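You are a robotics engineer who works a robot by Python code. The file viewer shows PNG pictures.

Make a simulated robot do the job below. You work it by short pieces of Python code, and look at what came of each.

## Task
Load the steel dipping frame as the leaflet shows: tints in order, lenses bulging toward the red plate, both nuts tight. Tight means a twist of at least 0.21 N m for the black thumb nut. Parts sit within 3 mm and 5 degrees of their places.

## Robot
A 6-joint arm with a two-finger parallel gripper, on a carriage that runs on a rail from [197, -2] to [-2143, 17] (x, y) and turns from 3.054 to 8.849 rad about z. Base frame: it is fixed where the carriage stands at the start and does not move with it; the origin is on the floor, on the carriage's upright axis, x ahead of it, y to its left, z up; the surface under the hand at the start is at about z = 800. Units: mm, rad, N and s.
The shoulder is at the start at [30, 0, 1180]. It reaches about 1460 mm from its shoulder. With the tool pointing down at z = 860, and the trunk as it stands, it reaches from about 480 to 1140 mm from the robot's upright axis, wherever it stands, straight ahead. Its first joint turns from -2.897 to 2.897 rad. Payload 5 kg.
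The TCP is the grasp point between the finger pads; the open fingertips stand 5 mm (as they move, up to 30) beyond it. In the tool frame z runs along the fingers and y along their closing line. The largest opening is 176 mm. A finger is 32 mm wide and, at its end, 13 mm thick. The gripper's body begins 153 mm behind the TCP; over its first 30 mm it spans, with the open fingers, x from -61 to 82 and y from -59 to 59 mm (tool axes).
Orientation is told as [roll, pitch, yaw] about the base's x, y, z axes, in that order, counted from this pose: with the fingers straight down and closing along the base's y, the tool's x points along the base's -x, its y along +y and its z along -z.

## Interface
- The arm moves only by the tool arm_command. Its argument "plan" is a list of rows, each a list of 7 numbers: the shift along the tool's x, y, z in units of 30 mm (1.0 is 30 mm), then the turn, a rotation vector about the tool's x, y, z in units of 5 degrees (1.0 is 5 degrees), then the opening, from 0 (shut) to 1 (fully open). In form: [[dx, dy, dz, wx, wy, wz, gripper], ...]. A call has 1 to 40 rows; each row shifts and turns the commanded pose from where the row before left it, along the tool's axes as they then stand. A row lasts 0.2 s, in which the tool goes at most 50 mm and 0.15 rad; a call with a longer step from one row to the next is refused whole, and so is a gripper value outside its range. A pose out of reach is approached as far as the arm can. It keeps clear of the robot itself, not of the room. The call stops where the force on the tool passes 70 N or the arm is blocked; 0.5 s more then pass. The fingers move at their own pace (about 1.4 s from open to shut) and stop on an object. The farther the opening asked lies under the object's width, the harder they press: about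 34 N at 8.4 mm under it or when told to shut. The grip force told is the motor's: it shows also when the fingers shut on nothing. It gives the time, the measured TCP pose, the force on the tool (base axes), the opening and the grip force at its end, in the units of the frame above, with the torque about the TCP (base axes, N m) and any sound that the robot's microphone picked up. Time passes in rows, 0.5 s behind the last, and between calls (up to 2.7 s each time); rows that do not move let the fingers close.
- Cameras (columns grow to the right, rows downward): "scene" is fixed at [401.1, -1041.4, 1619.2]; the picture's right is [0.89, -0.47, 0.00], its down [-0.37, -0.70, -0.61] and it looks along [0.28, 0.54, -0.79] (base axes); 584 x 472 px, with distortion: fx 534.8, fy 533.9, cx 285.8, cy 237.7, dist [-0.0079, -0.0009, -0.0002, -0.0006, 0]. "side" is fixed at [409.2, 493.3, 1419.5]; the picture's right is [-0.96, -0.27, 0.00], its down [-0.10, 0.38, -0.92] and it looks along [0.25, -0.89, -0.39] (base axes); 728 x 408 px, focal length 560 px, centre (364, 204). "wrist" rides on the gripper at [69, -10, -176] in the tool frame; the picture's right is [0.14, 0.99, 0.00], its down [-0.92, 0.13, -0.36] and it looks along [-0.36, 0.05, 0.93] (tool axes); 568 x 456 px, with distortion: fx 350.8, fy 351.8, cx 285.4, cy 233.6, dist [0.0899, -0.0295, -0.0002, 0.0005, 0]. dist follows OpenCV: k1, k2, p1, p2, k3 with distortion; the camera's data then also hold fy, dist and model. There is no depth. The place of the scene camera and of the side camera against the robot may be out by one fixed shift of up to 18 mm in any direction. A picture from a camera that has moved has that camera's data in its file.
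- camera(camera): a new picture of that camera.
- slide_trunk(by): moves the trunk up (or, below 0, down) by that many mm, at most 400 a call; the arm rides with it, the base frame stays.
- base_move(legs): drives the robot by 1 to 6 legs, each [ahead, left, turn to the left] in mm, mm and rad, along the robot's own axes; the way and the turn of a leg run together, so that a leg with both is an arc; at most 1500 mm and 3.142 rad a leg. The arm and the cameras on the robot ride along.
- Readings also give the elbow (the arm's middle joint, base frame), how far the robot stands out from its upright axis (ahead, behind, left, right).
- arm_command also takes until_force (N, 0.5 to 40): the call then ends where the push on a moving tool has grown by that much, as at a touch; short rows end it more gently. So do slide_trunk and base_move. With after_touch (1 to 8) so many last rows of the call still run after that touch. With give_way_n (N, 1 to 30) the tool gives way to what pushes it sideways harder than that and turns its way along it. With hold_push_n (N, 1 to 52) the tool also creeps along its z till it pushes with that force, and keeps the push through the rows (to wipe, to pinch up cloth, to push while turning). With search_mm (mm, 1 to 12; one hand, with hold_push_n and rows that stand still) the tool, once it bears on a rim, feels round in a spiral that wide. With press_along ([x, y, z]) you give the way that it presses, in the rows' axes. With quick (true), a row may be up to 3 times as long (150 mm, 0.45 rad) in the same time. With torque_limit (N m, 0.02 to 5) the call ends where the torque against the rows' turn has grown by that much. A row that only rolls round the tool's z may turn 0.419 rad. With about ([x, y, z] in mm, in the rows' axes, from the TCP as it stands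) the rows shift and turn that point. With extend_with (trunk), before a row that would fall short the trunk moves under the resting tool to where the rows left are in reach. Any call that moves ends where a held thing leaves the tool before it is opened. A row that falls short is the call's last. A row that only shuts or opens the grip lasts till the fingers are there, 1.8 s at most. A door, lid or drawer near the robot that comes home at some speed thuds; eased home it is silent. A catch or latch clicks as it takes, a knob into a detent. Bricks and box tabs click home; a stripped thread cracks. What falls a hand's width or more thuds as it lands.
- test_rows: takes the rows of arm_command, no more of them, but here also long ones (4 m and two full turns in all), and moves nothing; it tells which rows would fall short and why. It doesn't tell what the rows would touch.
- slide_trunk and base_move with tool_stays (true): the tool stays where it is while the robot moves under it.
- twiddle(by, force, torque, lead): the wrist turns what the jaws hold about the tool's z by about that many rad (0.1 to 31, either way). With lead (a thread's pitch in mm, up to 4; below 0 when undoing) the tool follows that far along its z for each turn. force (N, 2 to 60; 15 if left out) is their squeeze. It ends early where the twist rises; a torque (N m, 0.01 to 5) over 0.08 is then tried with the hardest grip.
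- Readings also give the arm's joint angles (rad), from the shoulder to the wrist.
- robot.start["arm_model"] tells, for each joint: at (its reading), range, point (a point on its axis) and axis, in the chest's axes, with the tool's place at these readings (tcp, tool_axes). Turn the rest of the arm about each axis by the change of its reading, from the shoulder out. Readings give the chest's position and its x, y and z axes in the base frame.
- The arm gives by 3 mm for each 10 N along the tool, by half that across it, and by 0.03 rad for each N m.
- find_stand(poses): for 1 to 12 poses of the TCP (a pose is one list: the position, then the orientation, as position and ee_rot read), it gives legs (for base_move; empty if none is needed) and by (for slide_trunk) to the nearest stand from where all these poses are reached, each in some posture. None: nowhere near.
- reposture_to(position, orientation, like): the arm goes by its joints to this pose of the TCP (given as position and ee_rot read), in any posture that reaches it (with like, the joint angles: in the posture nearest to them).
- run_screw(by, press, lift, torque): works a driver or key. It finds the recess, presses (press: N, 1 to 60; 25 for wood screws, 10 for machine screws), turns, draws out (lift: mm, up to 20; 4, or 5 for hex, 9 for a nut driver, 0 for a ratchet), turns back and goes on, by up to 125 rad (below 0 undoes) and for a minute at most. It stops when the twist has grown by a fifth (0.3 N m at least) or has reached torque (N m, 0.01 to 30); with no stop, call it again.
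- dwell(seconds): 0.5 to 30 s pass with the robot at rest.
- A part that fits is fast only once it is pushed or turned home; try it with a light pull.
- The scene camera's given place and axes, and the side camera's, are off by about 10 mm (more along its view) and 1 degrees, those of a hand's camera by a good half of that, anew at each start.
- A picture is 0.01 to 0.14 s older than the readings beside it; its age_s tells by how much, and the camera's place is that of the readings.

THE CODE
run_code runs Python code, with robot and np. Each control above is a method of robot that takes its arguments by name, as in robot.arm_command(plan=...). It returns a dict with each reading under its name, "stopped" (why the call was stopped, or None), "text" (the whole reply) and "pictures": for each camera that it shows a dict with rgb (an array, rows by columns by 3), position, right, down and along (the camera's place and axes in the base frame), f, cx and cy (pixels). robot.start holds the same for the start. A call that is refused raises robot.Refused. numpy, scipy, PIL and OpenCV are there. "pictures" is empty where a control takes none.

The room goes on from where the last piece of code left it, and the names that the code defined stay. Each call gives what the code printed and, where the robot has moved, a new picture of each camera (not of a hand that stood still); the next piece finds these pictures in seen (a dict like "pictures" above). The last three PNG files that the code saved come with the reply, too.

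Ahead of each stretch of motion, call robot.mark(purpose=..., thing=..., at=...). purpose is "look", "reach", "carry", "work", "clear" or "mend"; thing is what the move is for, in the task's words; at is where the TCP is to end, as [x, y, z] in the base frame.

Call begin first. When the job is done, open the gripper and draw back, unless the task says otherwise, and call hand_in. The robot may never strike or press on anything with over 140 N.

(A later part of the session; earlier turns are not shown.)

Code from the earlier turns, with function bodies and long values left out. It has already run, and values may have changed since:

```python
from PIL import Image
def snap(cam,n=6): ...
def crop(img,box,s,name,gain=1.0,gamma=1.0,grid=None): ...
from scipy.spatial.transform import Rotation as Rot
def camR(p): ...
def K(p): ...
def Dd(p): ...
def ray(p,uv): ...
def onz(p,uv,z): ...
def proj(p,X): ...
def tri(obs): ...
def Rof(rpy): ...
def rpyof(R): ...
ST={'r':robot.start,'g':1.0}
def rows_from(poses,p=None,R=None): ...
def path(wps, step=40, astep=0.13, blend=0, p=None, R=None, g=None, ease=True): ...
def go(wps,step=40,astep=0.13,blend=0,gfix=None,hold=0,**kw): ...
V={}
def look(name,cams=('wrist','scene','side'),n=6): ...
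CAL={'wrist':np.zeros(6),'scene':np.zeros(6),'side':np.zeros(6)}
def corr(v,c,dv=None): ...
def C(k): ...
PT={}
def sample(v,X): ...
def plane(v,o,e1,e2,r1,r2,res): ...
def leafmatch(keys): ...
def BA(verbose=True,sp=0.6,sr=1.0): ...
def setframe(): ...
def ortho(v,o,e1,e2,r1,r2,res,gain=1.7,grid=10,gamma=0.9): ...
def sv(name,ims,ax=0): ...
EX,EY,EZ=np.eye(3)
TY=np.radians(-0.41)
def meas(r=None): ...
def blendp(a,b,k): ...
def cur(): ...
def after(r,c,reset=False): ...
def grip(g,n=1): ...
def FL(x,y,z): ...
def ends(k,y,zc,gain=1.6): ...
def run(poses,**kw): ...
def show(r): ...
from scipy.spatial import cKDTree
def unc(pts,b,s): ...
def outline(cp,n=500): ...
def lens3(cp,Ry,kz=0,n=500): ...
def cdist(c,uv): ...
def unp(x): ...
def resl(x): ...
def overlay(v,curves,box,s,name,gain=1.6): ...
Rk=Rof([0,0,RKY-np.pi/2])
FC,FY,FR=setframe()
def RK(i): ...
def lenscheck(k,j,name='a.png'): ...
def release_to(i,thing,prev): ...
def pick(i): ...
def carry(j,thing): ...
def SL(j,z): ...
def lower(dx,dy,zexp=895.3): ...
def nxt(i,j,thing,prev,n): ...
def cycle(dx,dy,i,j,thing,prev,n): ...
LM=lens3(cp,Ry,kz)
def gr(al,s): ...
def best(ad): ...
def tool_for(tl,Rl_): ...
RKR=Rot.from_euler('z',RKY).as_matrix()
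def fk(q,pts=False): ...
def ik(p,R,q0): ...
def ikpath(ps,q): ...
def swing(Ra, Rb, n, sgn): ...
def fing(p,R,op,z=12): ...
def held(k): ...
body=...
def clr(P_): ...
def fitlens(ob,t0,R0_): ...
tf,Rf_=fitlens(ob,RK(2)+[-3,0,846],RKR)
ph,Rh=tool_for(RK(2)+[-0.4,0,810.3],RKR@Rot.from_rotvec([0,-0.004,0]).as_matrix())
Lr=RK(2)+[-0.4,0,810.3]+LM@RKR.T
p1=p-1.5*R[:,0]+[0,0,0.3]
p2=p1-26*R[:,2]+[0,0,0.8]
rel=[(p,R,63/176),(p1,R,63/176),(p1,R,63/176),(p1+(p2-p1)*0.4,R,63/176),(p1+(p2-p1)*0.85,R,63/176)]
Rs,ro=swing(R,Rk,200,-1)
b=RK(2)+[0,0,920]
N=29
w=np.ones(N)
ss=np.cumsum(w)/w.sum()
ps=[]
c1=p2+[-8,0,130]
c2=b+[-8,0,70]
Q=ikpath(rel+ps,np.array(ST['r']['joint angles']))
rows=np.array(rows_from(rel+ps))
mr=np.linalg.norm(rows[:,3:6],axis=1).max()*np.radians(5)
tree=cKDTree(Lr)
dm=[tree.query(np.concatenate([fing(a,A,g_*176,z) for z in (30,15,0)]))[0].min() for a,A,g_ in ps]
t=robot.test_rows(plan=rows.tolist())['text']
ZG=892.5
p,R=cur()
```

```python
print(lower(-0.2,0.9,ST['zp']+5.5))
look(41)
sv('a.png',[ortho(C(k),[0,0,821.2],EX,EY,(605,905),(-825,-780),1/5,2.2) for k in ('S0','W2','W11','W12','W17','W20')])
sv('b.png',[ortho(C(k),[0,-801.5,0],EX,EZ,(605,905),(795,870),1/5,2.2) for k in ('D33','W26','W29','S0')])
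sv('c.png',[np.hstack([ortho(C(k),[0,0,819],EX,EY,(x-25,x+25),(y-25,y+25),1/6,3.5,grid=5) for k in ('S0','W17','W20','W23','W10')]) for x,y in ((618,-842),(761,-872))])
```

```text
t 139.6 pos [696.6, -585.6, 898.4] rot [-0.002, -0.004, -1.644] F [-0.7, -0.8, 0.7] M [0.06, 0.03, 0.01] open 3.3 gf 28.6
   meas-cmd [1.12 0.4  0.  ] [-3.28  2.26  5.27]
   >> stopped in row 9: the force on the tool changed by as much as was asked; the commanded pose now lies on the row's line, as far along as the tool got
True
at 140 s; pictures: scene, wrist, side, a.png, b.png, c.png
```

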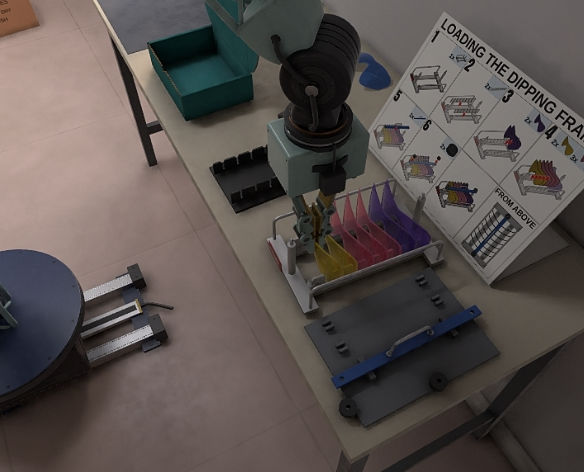

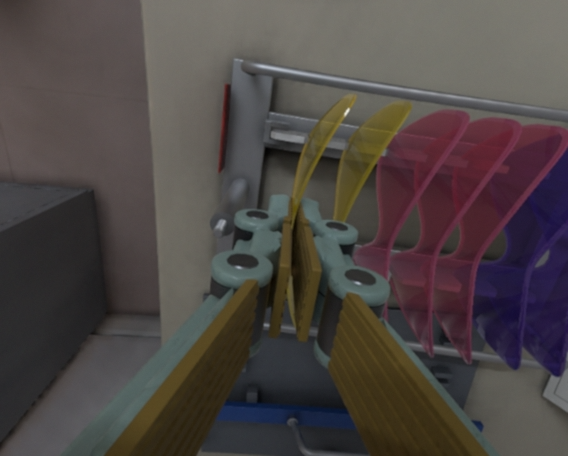

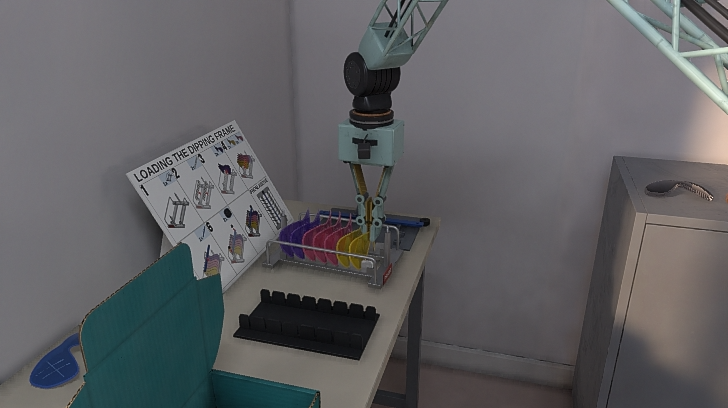

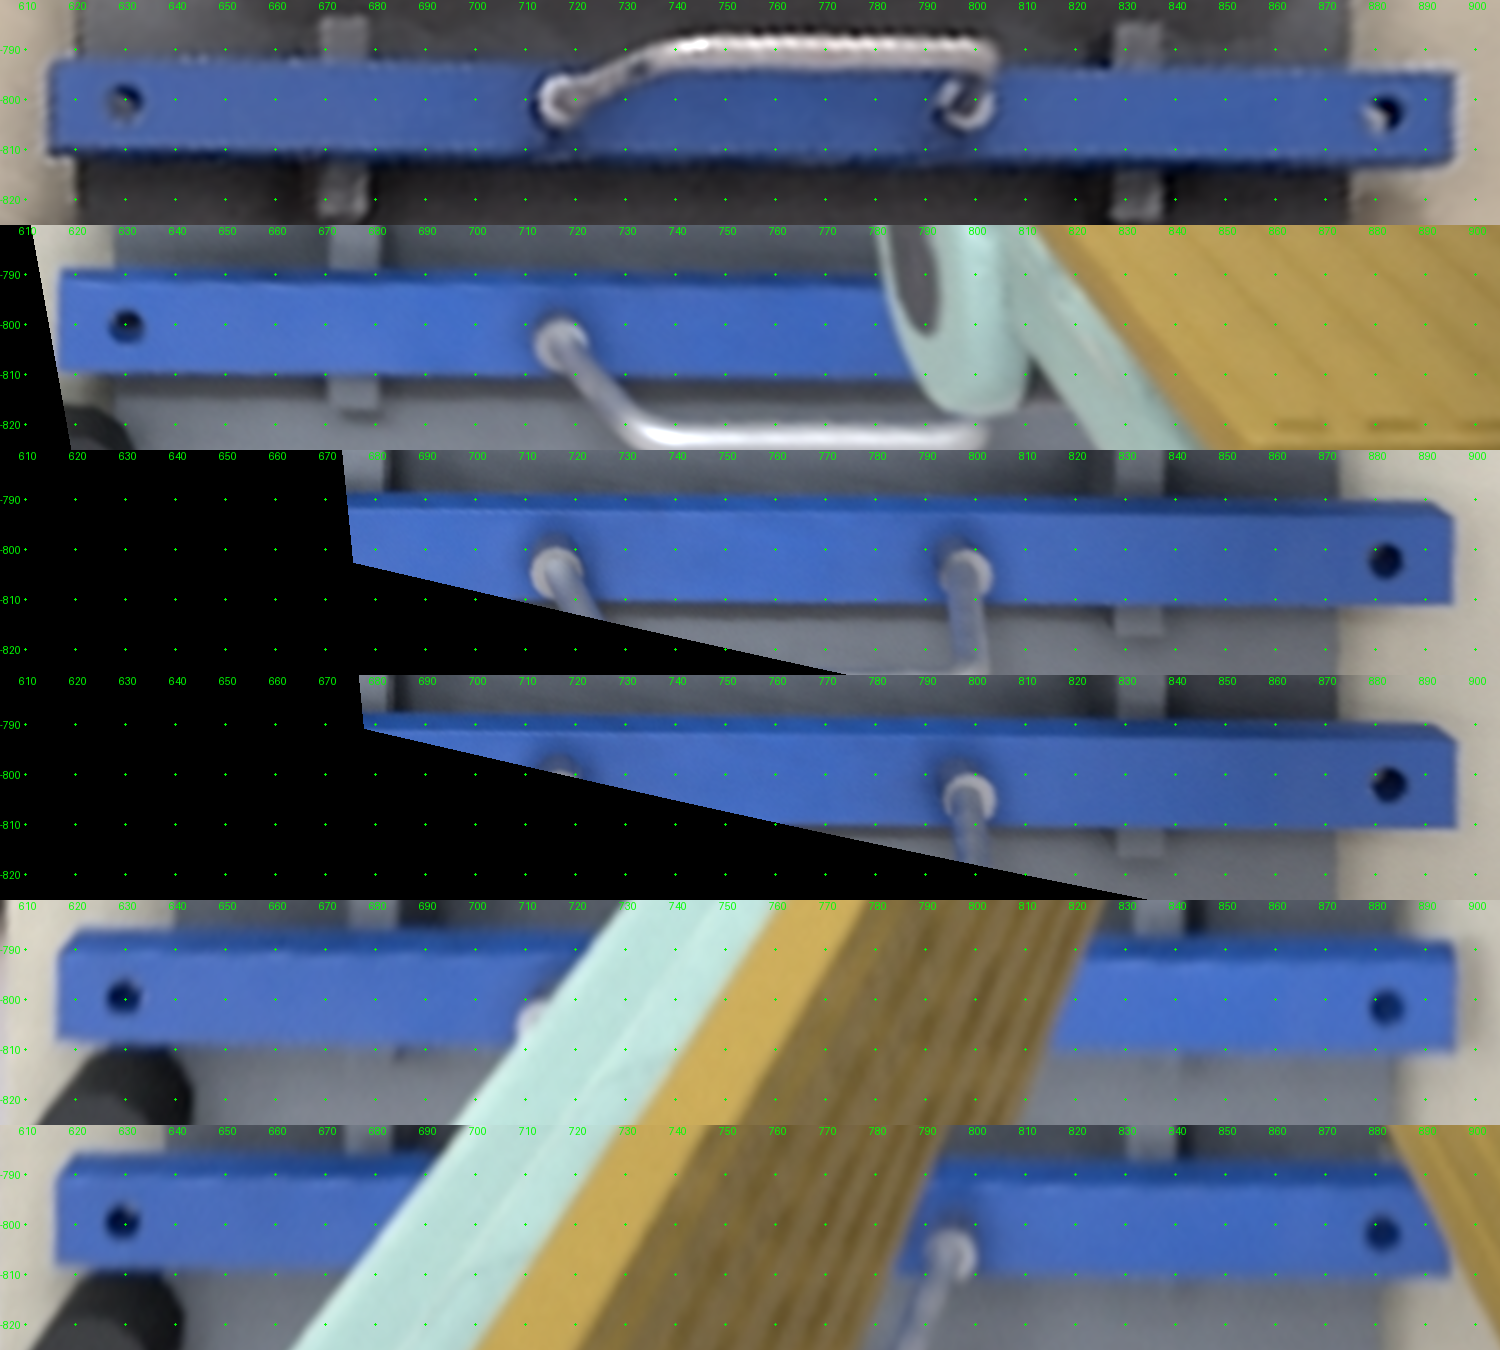

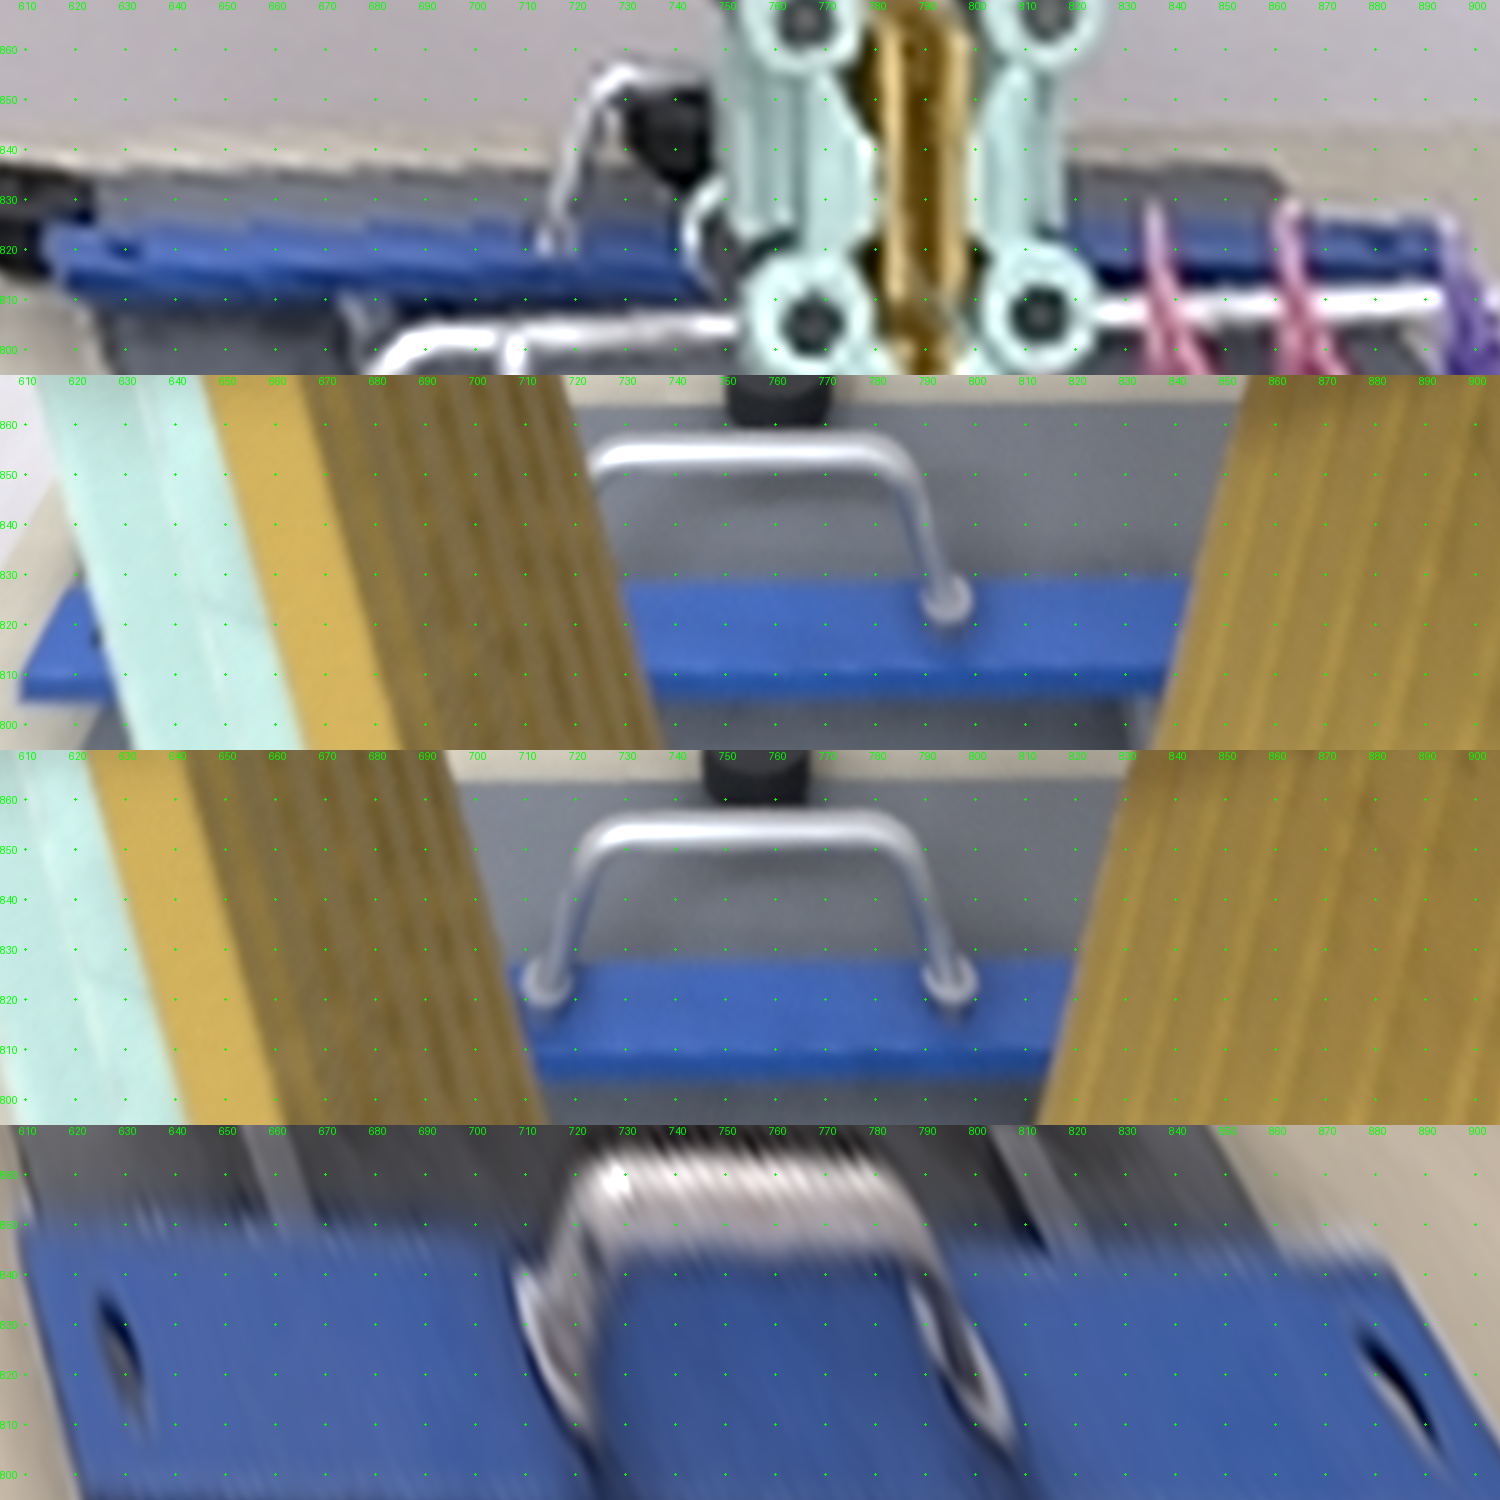

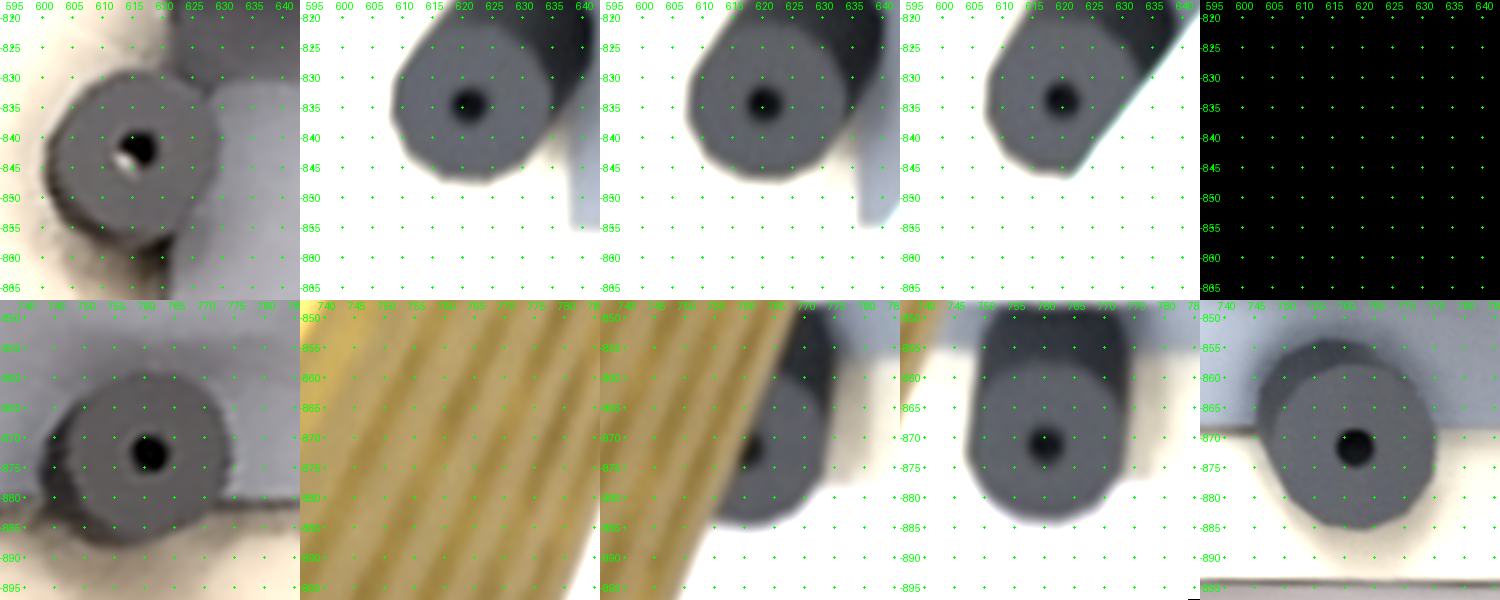

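```python
p,R=cur()
robot.mark(purpose='clear',thing='second yellow lens',at=list(p+[0,0,45]))
grip(9/176)
Rb=Rof([0,np.radians(10),TY]); hb=np.array([750,-801.4,854.5]); pb=hb-16*Rb[:,2]
robot.mark(purpose='reach',thing='blue bar',at=list(pb))
p,R=cur()
go([(p+[0,0,36],R,9/176),(np.array([p[0],p[1],960]),R,14/176),(pb+[3,8,82],Rb,24/176),(pb+[0,0,26],Rb,24/176)],step=34,astep=0.14,blend=15)
look(42)
sv('a.png',[ortho(C('W42'),[0,0,z],EX,EY,(605,905),(-830,-770),1/5,2.0) for z in (821.2,854.5)])
crop(V['S42']['rgb'],(260,160,460,320),7,'c.png',1.9,0.8,10)
crop(V['D42']['rgb'],(250,195,410,295),9,'b.png',1.6,0.8,10)
```

```text
t 140.4 pos [696.6, -585.6, 898.4] rot [-0.002, -0.004, -1.644] F [0.3, 0.6, -0.6] M [0.01, 0.01, 0.01] open 8.0 gf 0.1
   meas-cmd [1.12 0.4  0.  ] [-3.28  2.26  5.27]
   >> mean force: [0.13, -0.06, 0.19]
t 144.1 pos [751.5, -799.0, 893.4] rot [0.002, 0.179, -0.003] F [-0.4, -1.2, -1.0] M [0.02, 0.04, -0.02] open 23.8 gf 0.0
   meas-cmd [-1.28  2.42 -2.86] [1.99 4.46 3.8 ]
at 144 s; pictures: scene, wrist, side, a.png, c.png, b.png
```

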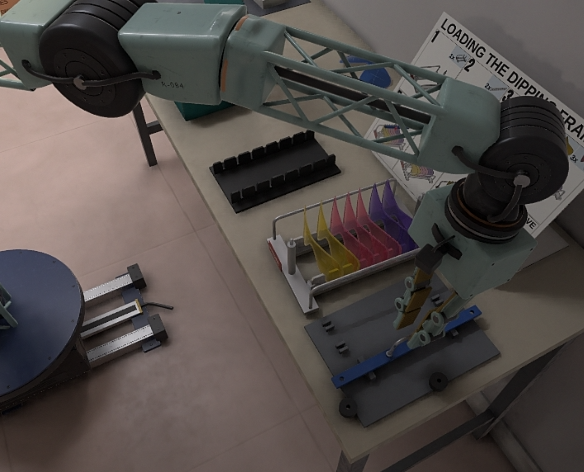

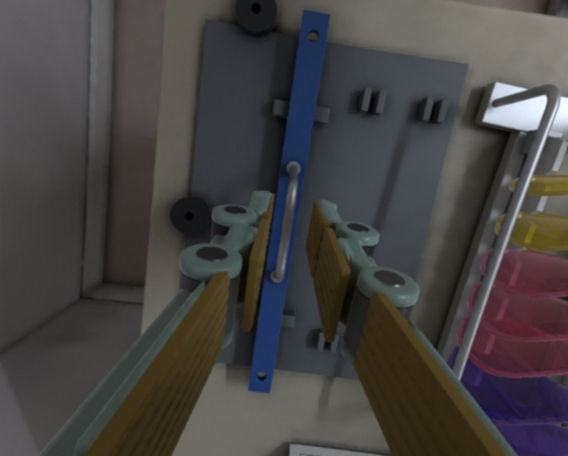

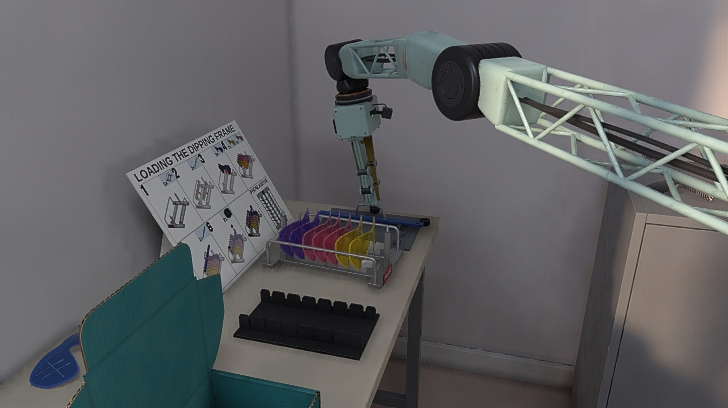

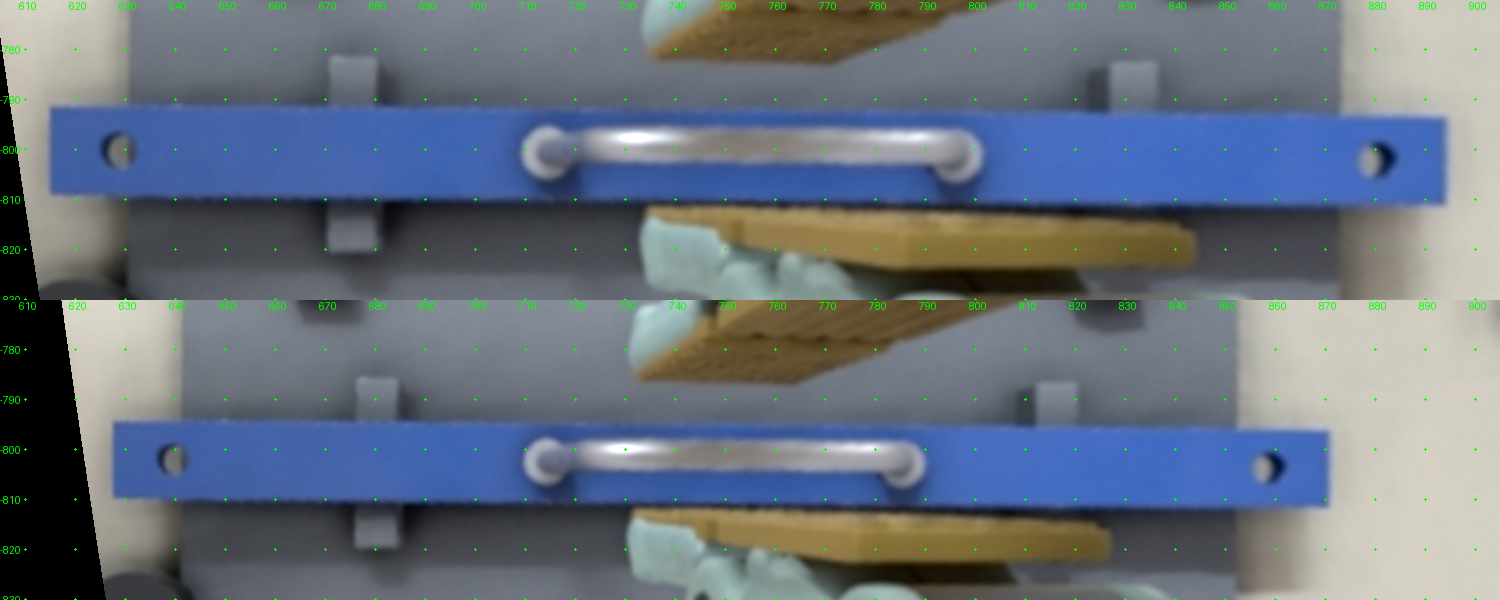

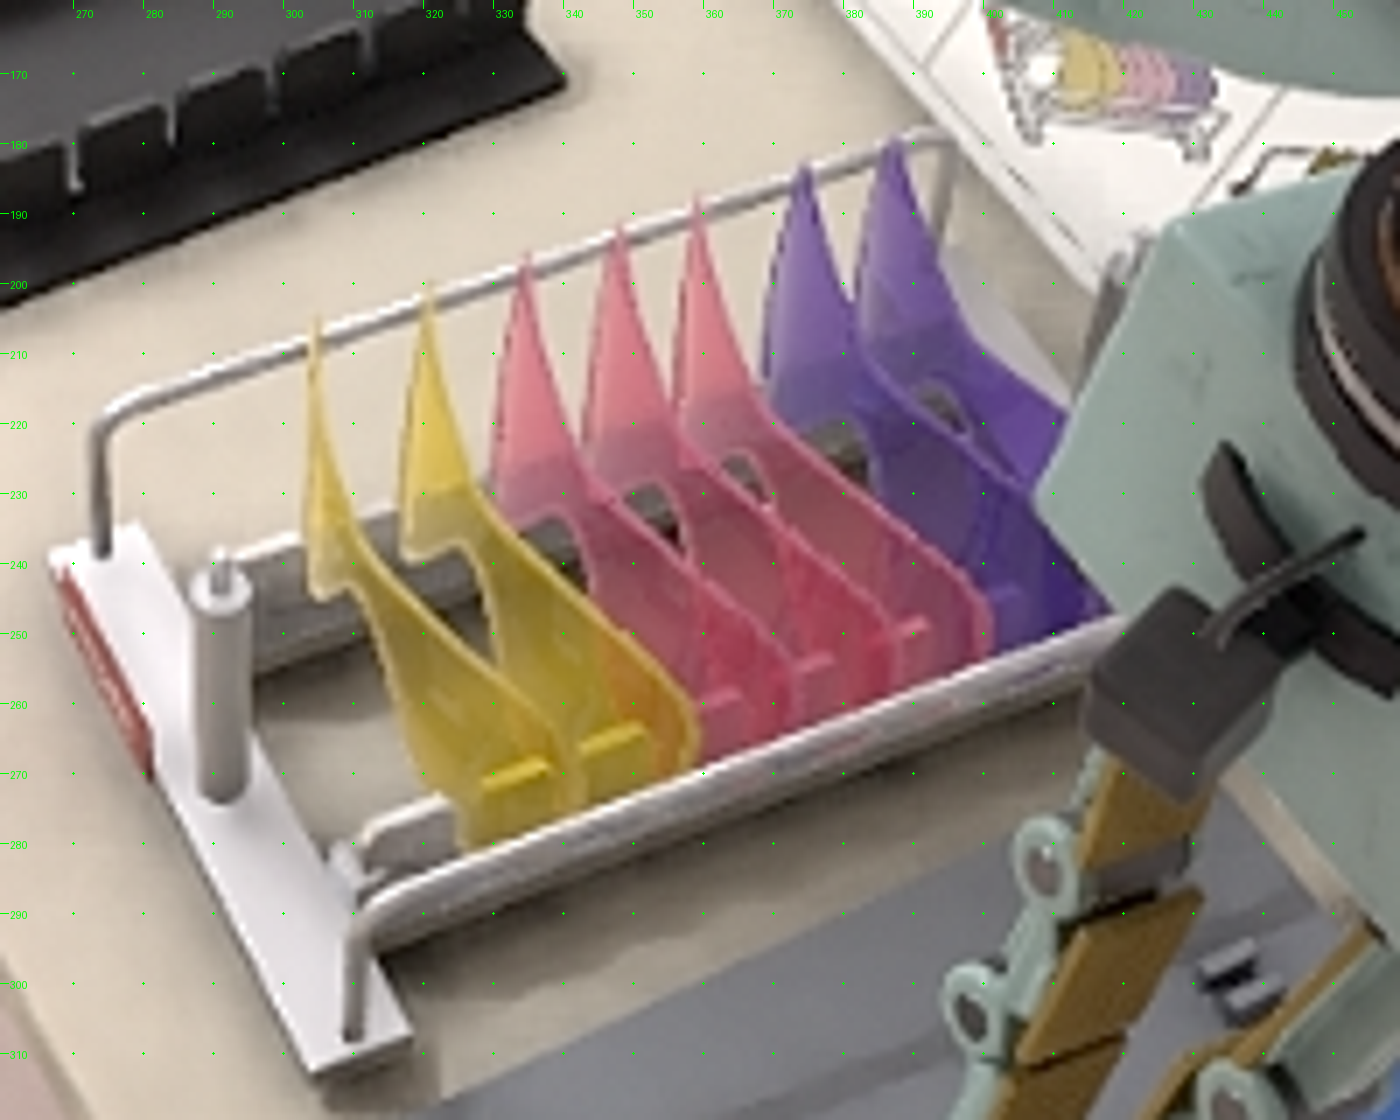

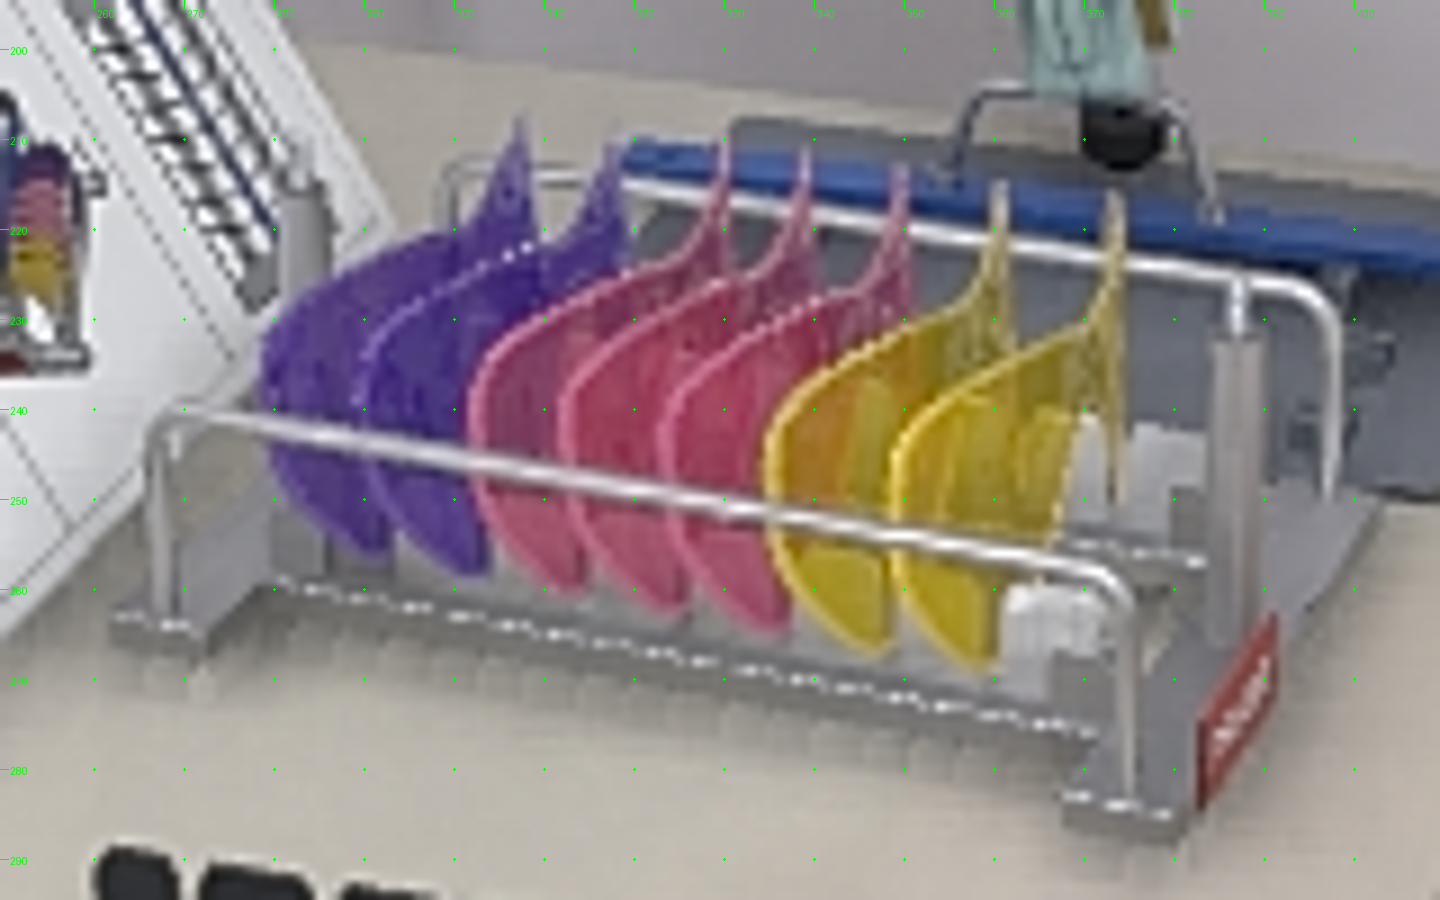

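```python
ST['cmd']=blendp(cur(),meas(),0.8); ST['n']=2
r=go([(pb,Rb,16/176)],step=12,until_force=4)
if not r['stopped']: grip(0)
look(43)
sv('a.png',[ortho(C(k),[0,0,821.2],EX,EY,(605,905),(-830,-770),1/5,2.0) for k in ('W43','S43')])
crop(V['W43']['rgb'],(290,0,350,60),14,'b.png',2,0.8,10)
crop(V['W43']['rgb'],(230,365,290,425),14,'c.png',2,0.8,10)
```

```text
t 145.5 pos [754.0, -802.3, 872.2] rot [-0.002, 0.173, -0.014] F [-0.1, -0.3, -0.4] M [0.02, 0.02, -0.01] open 17.8 gf 0.1
   meas-cmd [ 1.22 -0.88  1.94] [-1.99 -1.51 -6.5 ]
t 146.3 pos [753.8, -802.3, 872.1] rot [-0.001, 0.175, -0.014] F [-0.7, -1.2, 0.2] M [-0.01, -0.01, 0.01] open 5.4 gf 30.9
   meas-cmd [ 0.61 -0.59  1.2 ] [-0.32  0.98 -4.5 ]
   >> mean force: [-0.29, -0.11, 0.0]
at 146 s; pictures: scene, wrist, side, a.png, b.png, c.png
```

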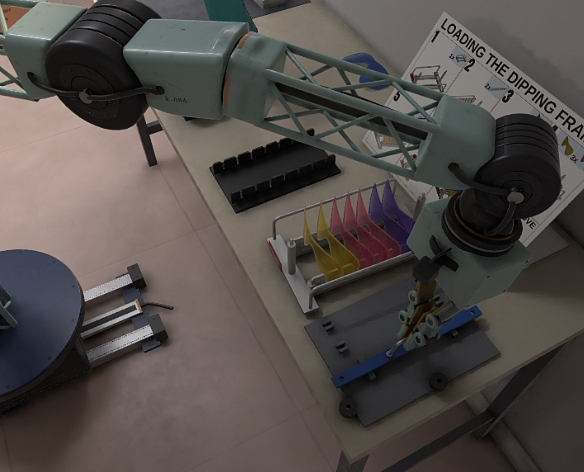

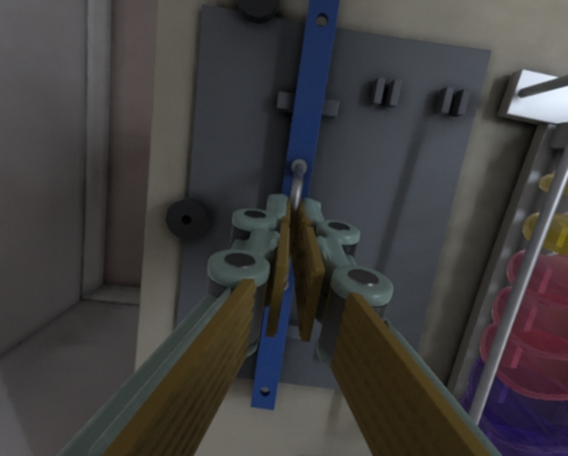

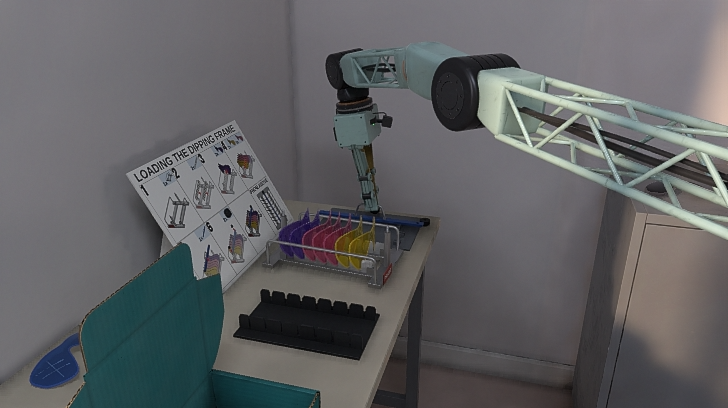

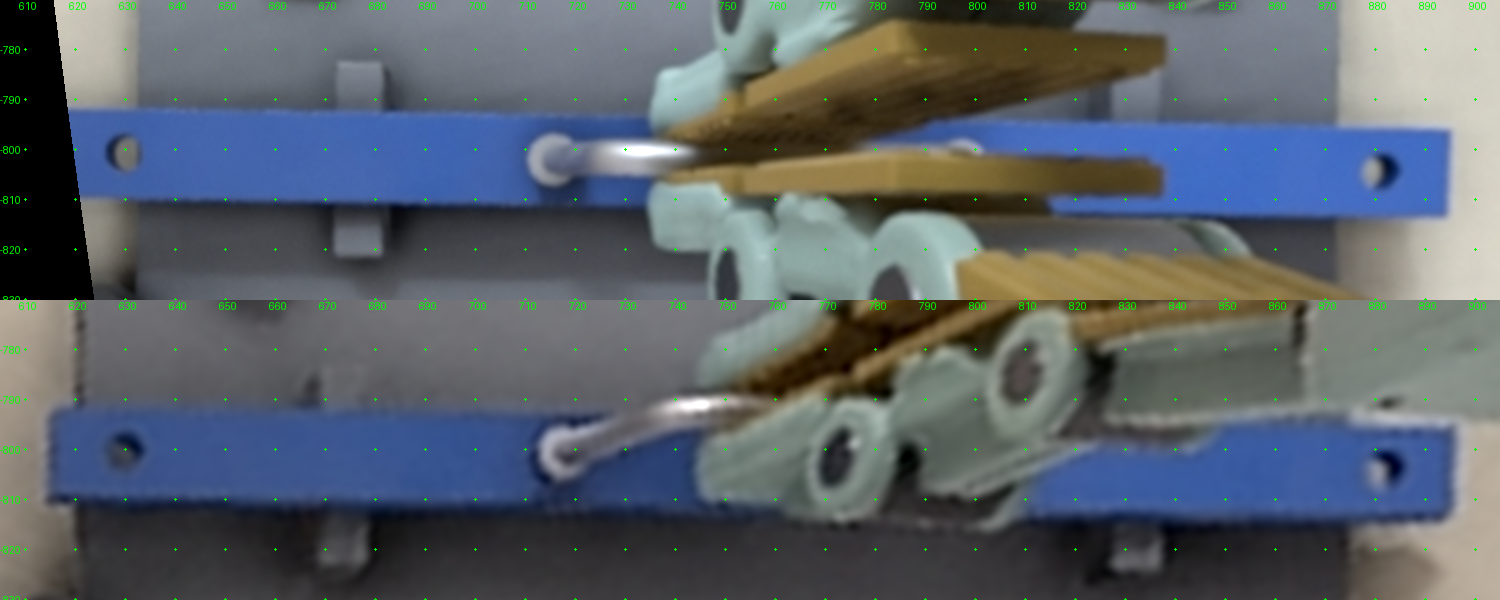

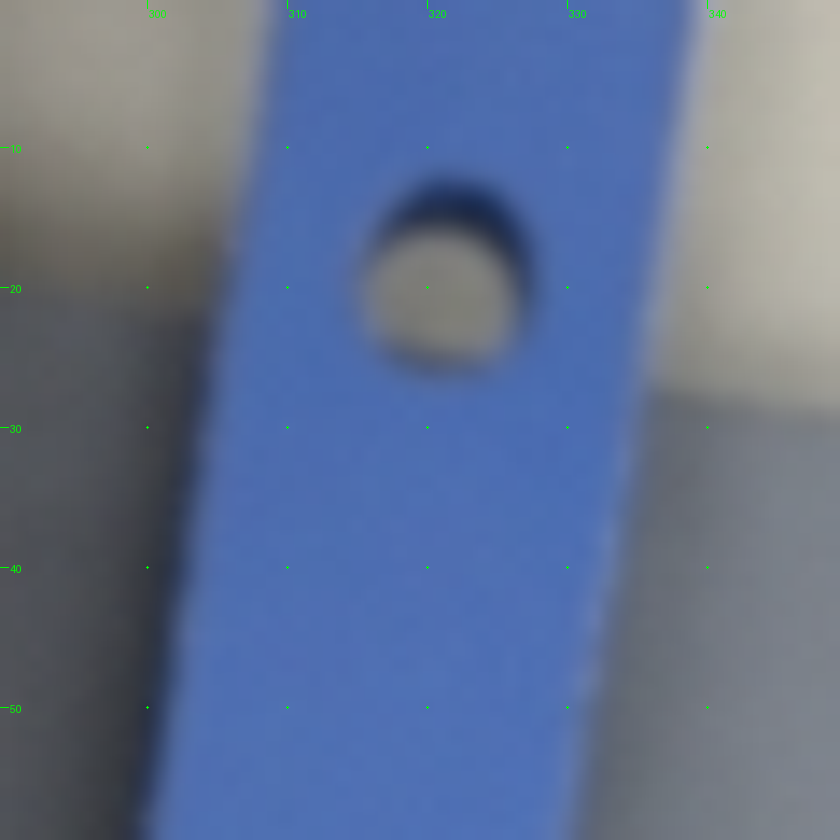

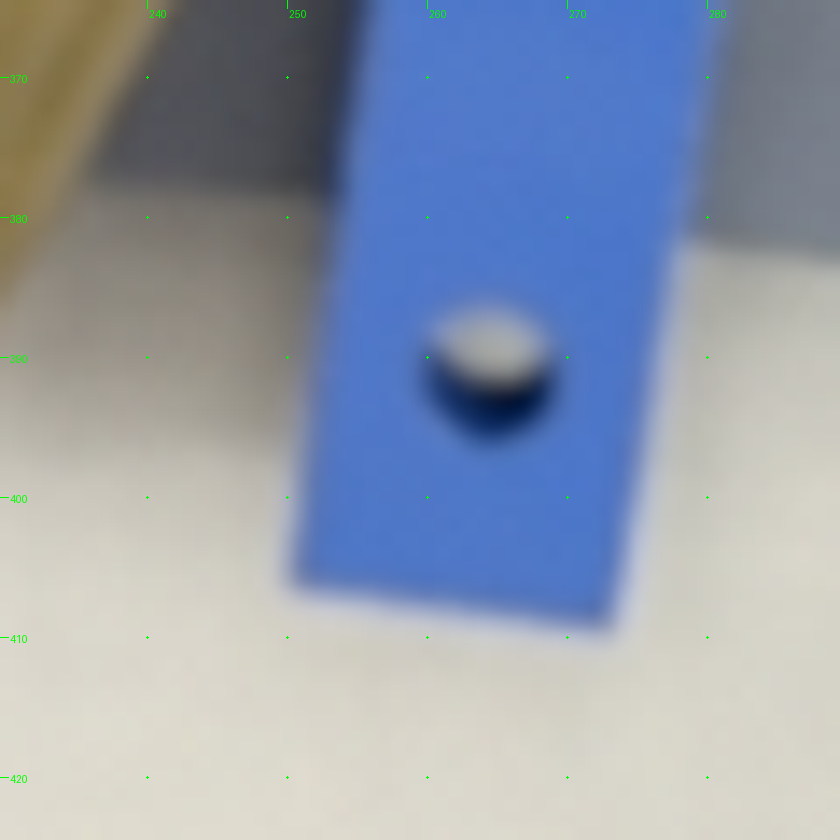

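```python
he=corr(ST['HE'],CAL['wrist'])
def wcam(p,R,v=None):
    q=dict(v if v is not None else he); q['position']=p+R@he['position']; q['right'],q['down'],q['along']=(R@camR(he)).T; return q
p,R=cur()
H=[onz(wcam(p,R),uv,821.2) for uv in [(321.3,19.2),(264.4,391.3)]]; print(H,np.linalg.norm(H[1]-H[0]))
SC=(PT['SN']+PT['SF'])/2; SY=np.arctan2(*(PT['SF']-PT['SN'])[1::-1]); print(SC,SY,FY)
dy=SY-np.arctan2(*(H[1]-H[0])[1::-1]); Q=Rot.from_euler('z',dy).as_matrix(); Rs_=Q@R
ps_=np.array([SC[0],SC[1],916.5])+Q@(p-(H[0]+H[1])/2); print(ps_)
Ht=[R.T@(h-p) for h in H]
robot.mark(purpose='carry',thing='blue bar',at=list(ps_+[0,0,-19]))
go([(p+[0,0,45],R,0),(p+[6,35,118],R,0),(ps_+[0,0,24],Rs_,0),(ps_,Rs_,0)],step=28,blend=14)
look(44)
crop(V['W44']['rgb'],(0,0,568,456),2.5,'a.png',1.6,0.8,20)
def sidebyside(k,boxes,s,name,g=1.8):
    L=[]
    for b in boxes: crop(V[k]['rgb'],b,s,'t.jpg',g,0.85,10); L.append(np.array(Image.open('t.jpg')))
    sv(name,L,1)
sidebyside('S44',[(270,215,320,265),(400,170,450,220)],15,'b.png')
sidebyside('W44',[(295,0,345,50),(240,365,290,415)],15,'c.png')
```

```text
[array([ 629.76, -799.12,  821.2 ]), array([ 881.32, -801.58,  821.2 ])] 251.56888139226103
[ 783.47 -593.01  905.93] -0.07896936975244201 -0.07914052096319259
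[ 781.17 -594.37  966.5 ]
t 149.4 pos [782.1, -595.8, 967.6] rot [0.004, 0.171, -0.081] F [-0.3, 0.0, -0.6] M [-0.05, -0.04, -0.02] open 5.4 gf 31.7
   meas-cmd [ 0.93 -1.43  1.1 ] [ 4.4  -3.63 -2.07]
at 149 s; pictures: scene, wrist, side, a.png, b.png, c.png
```

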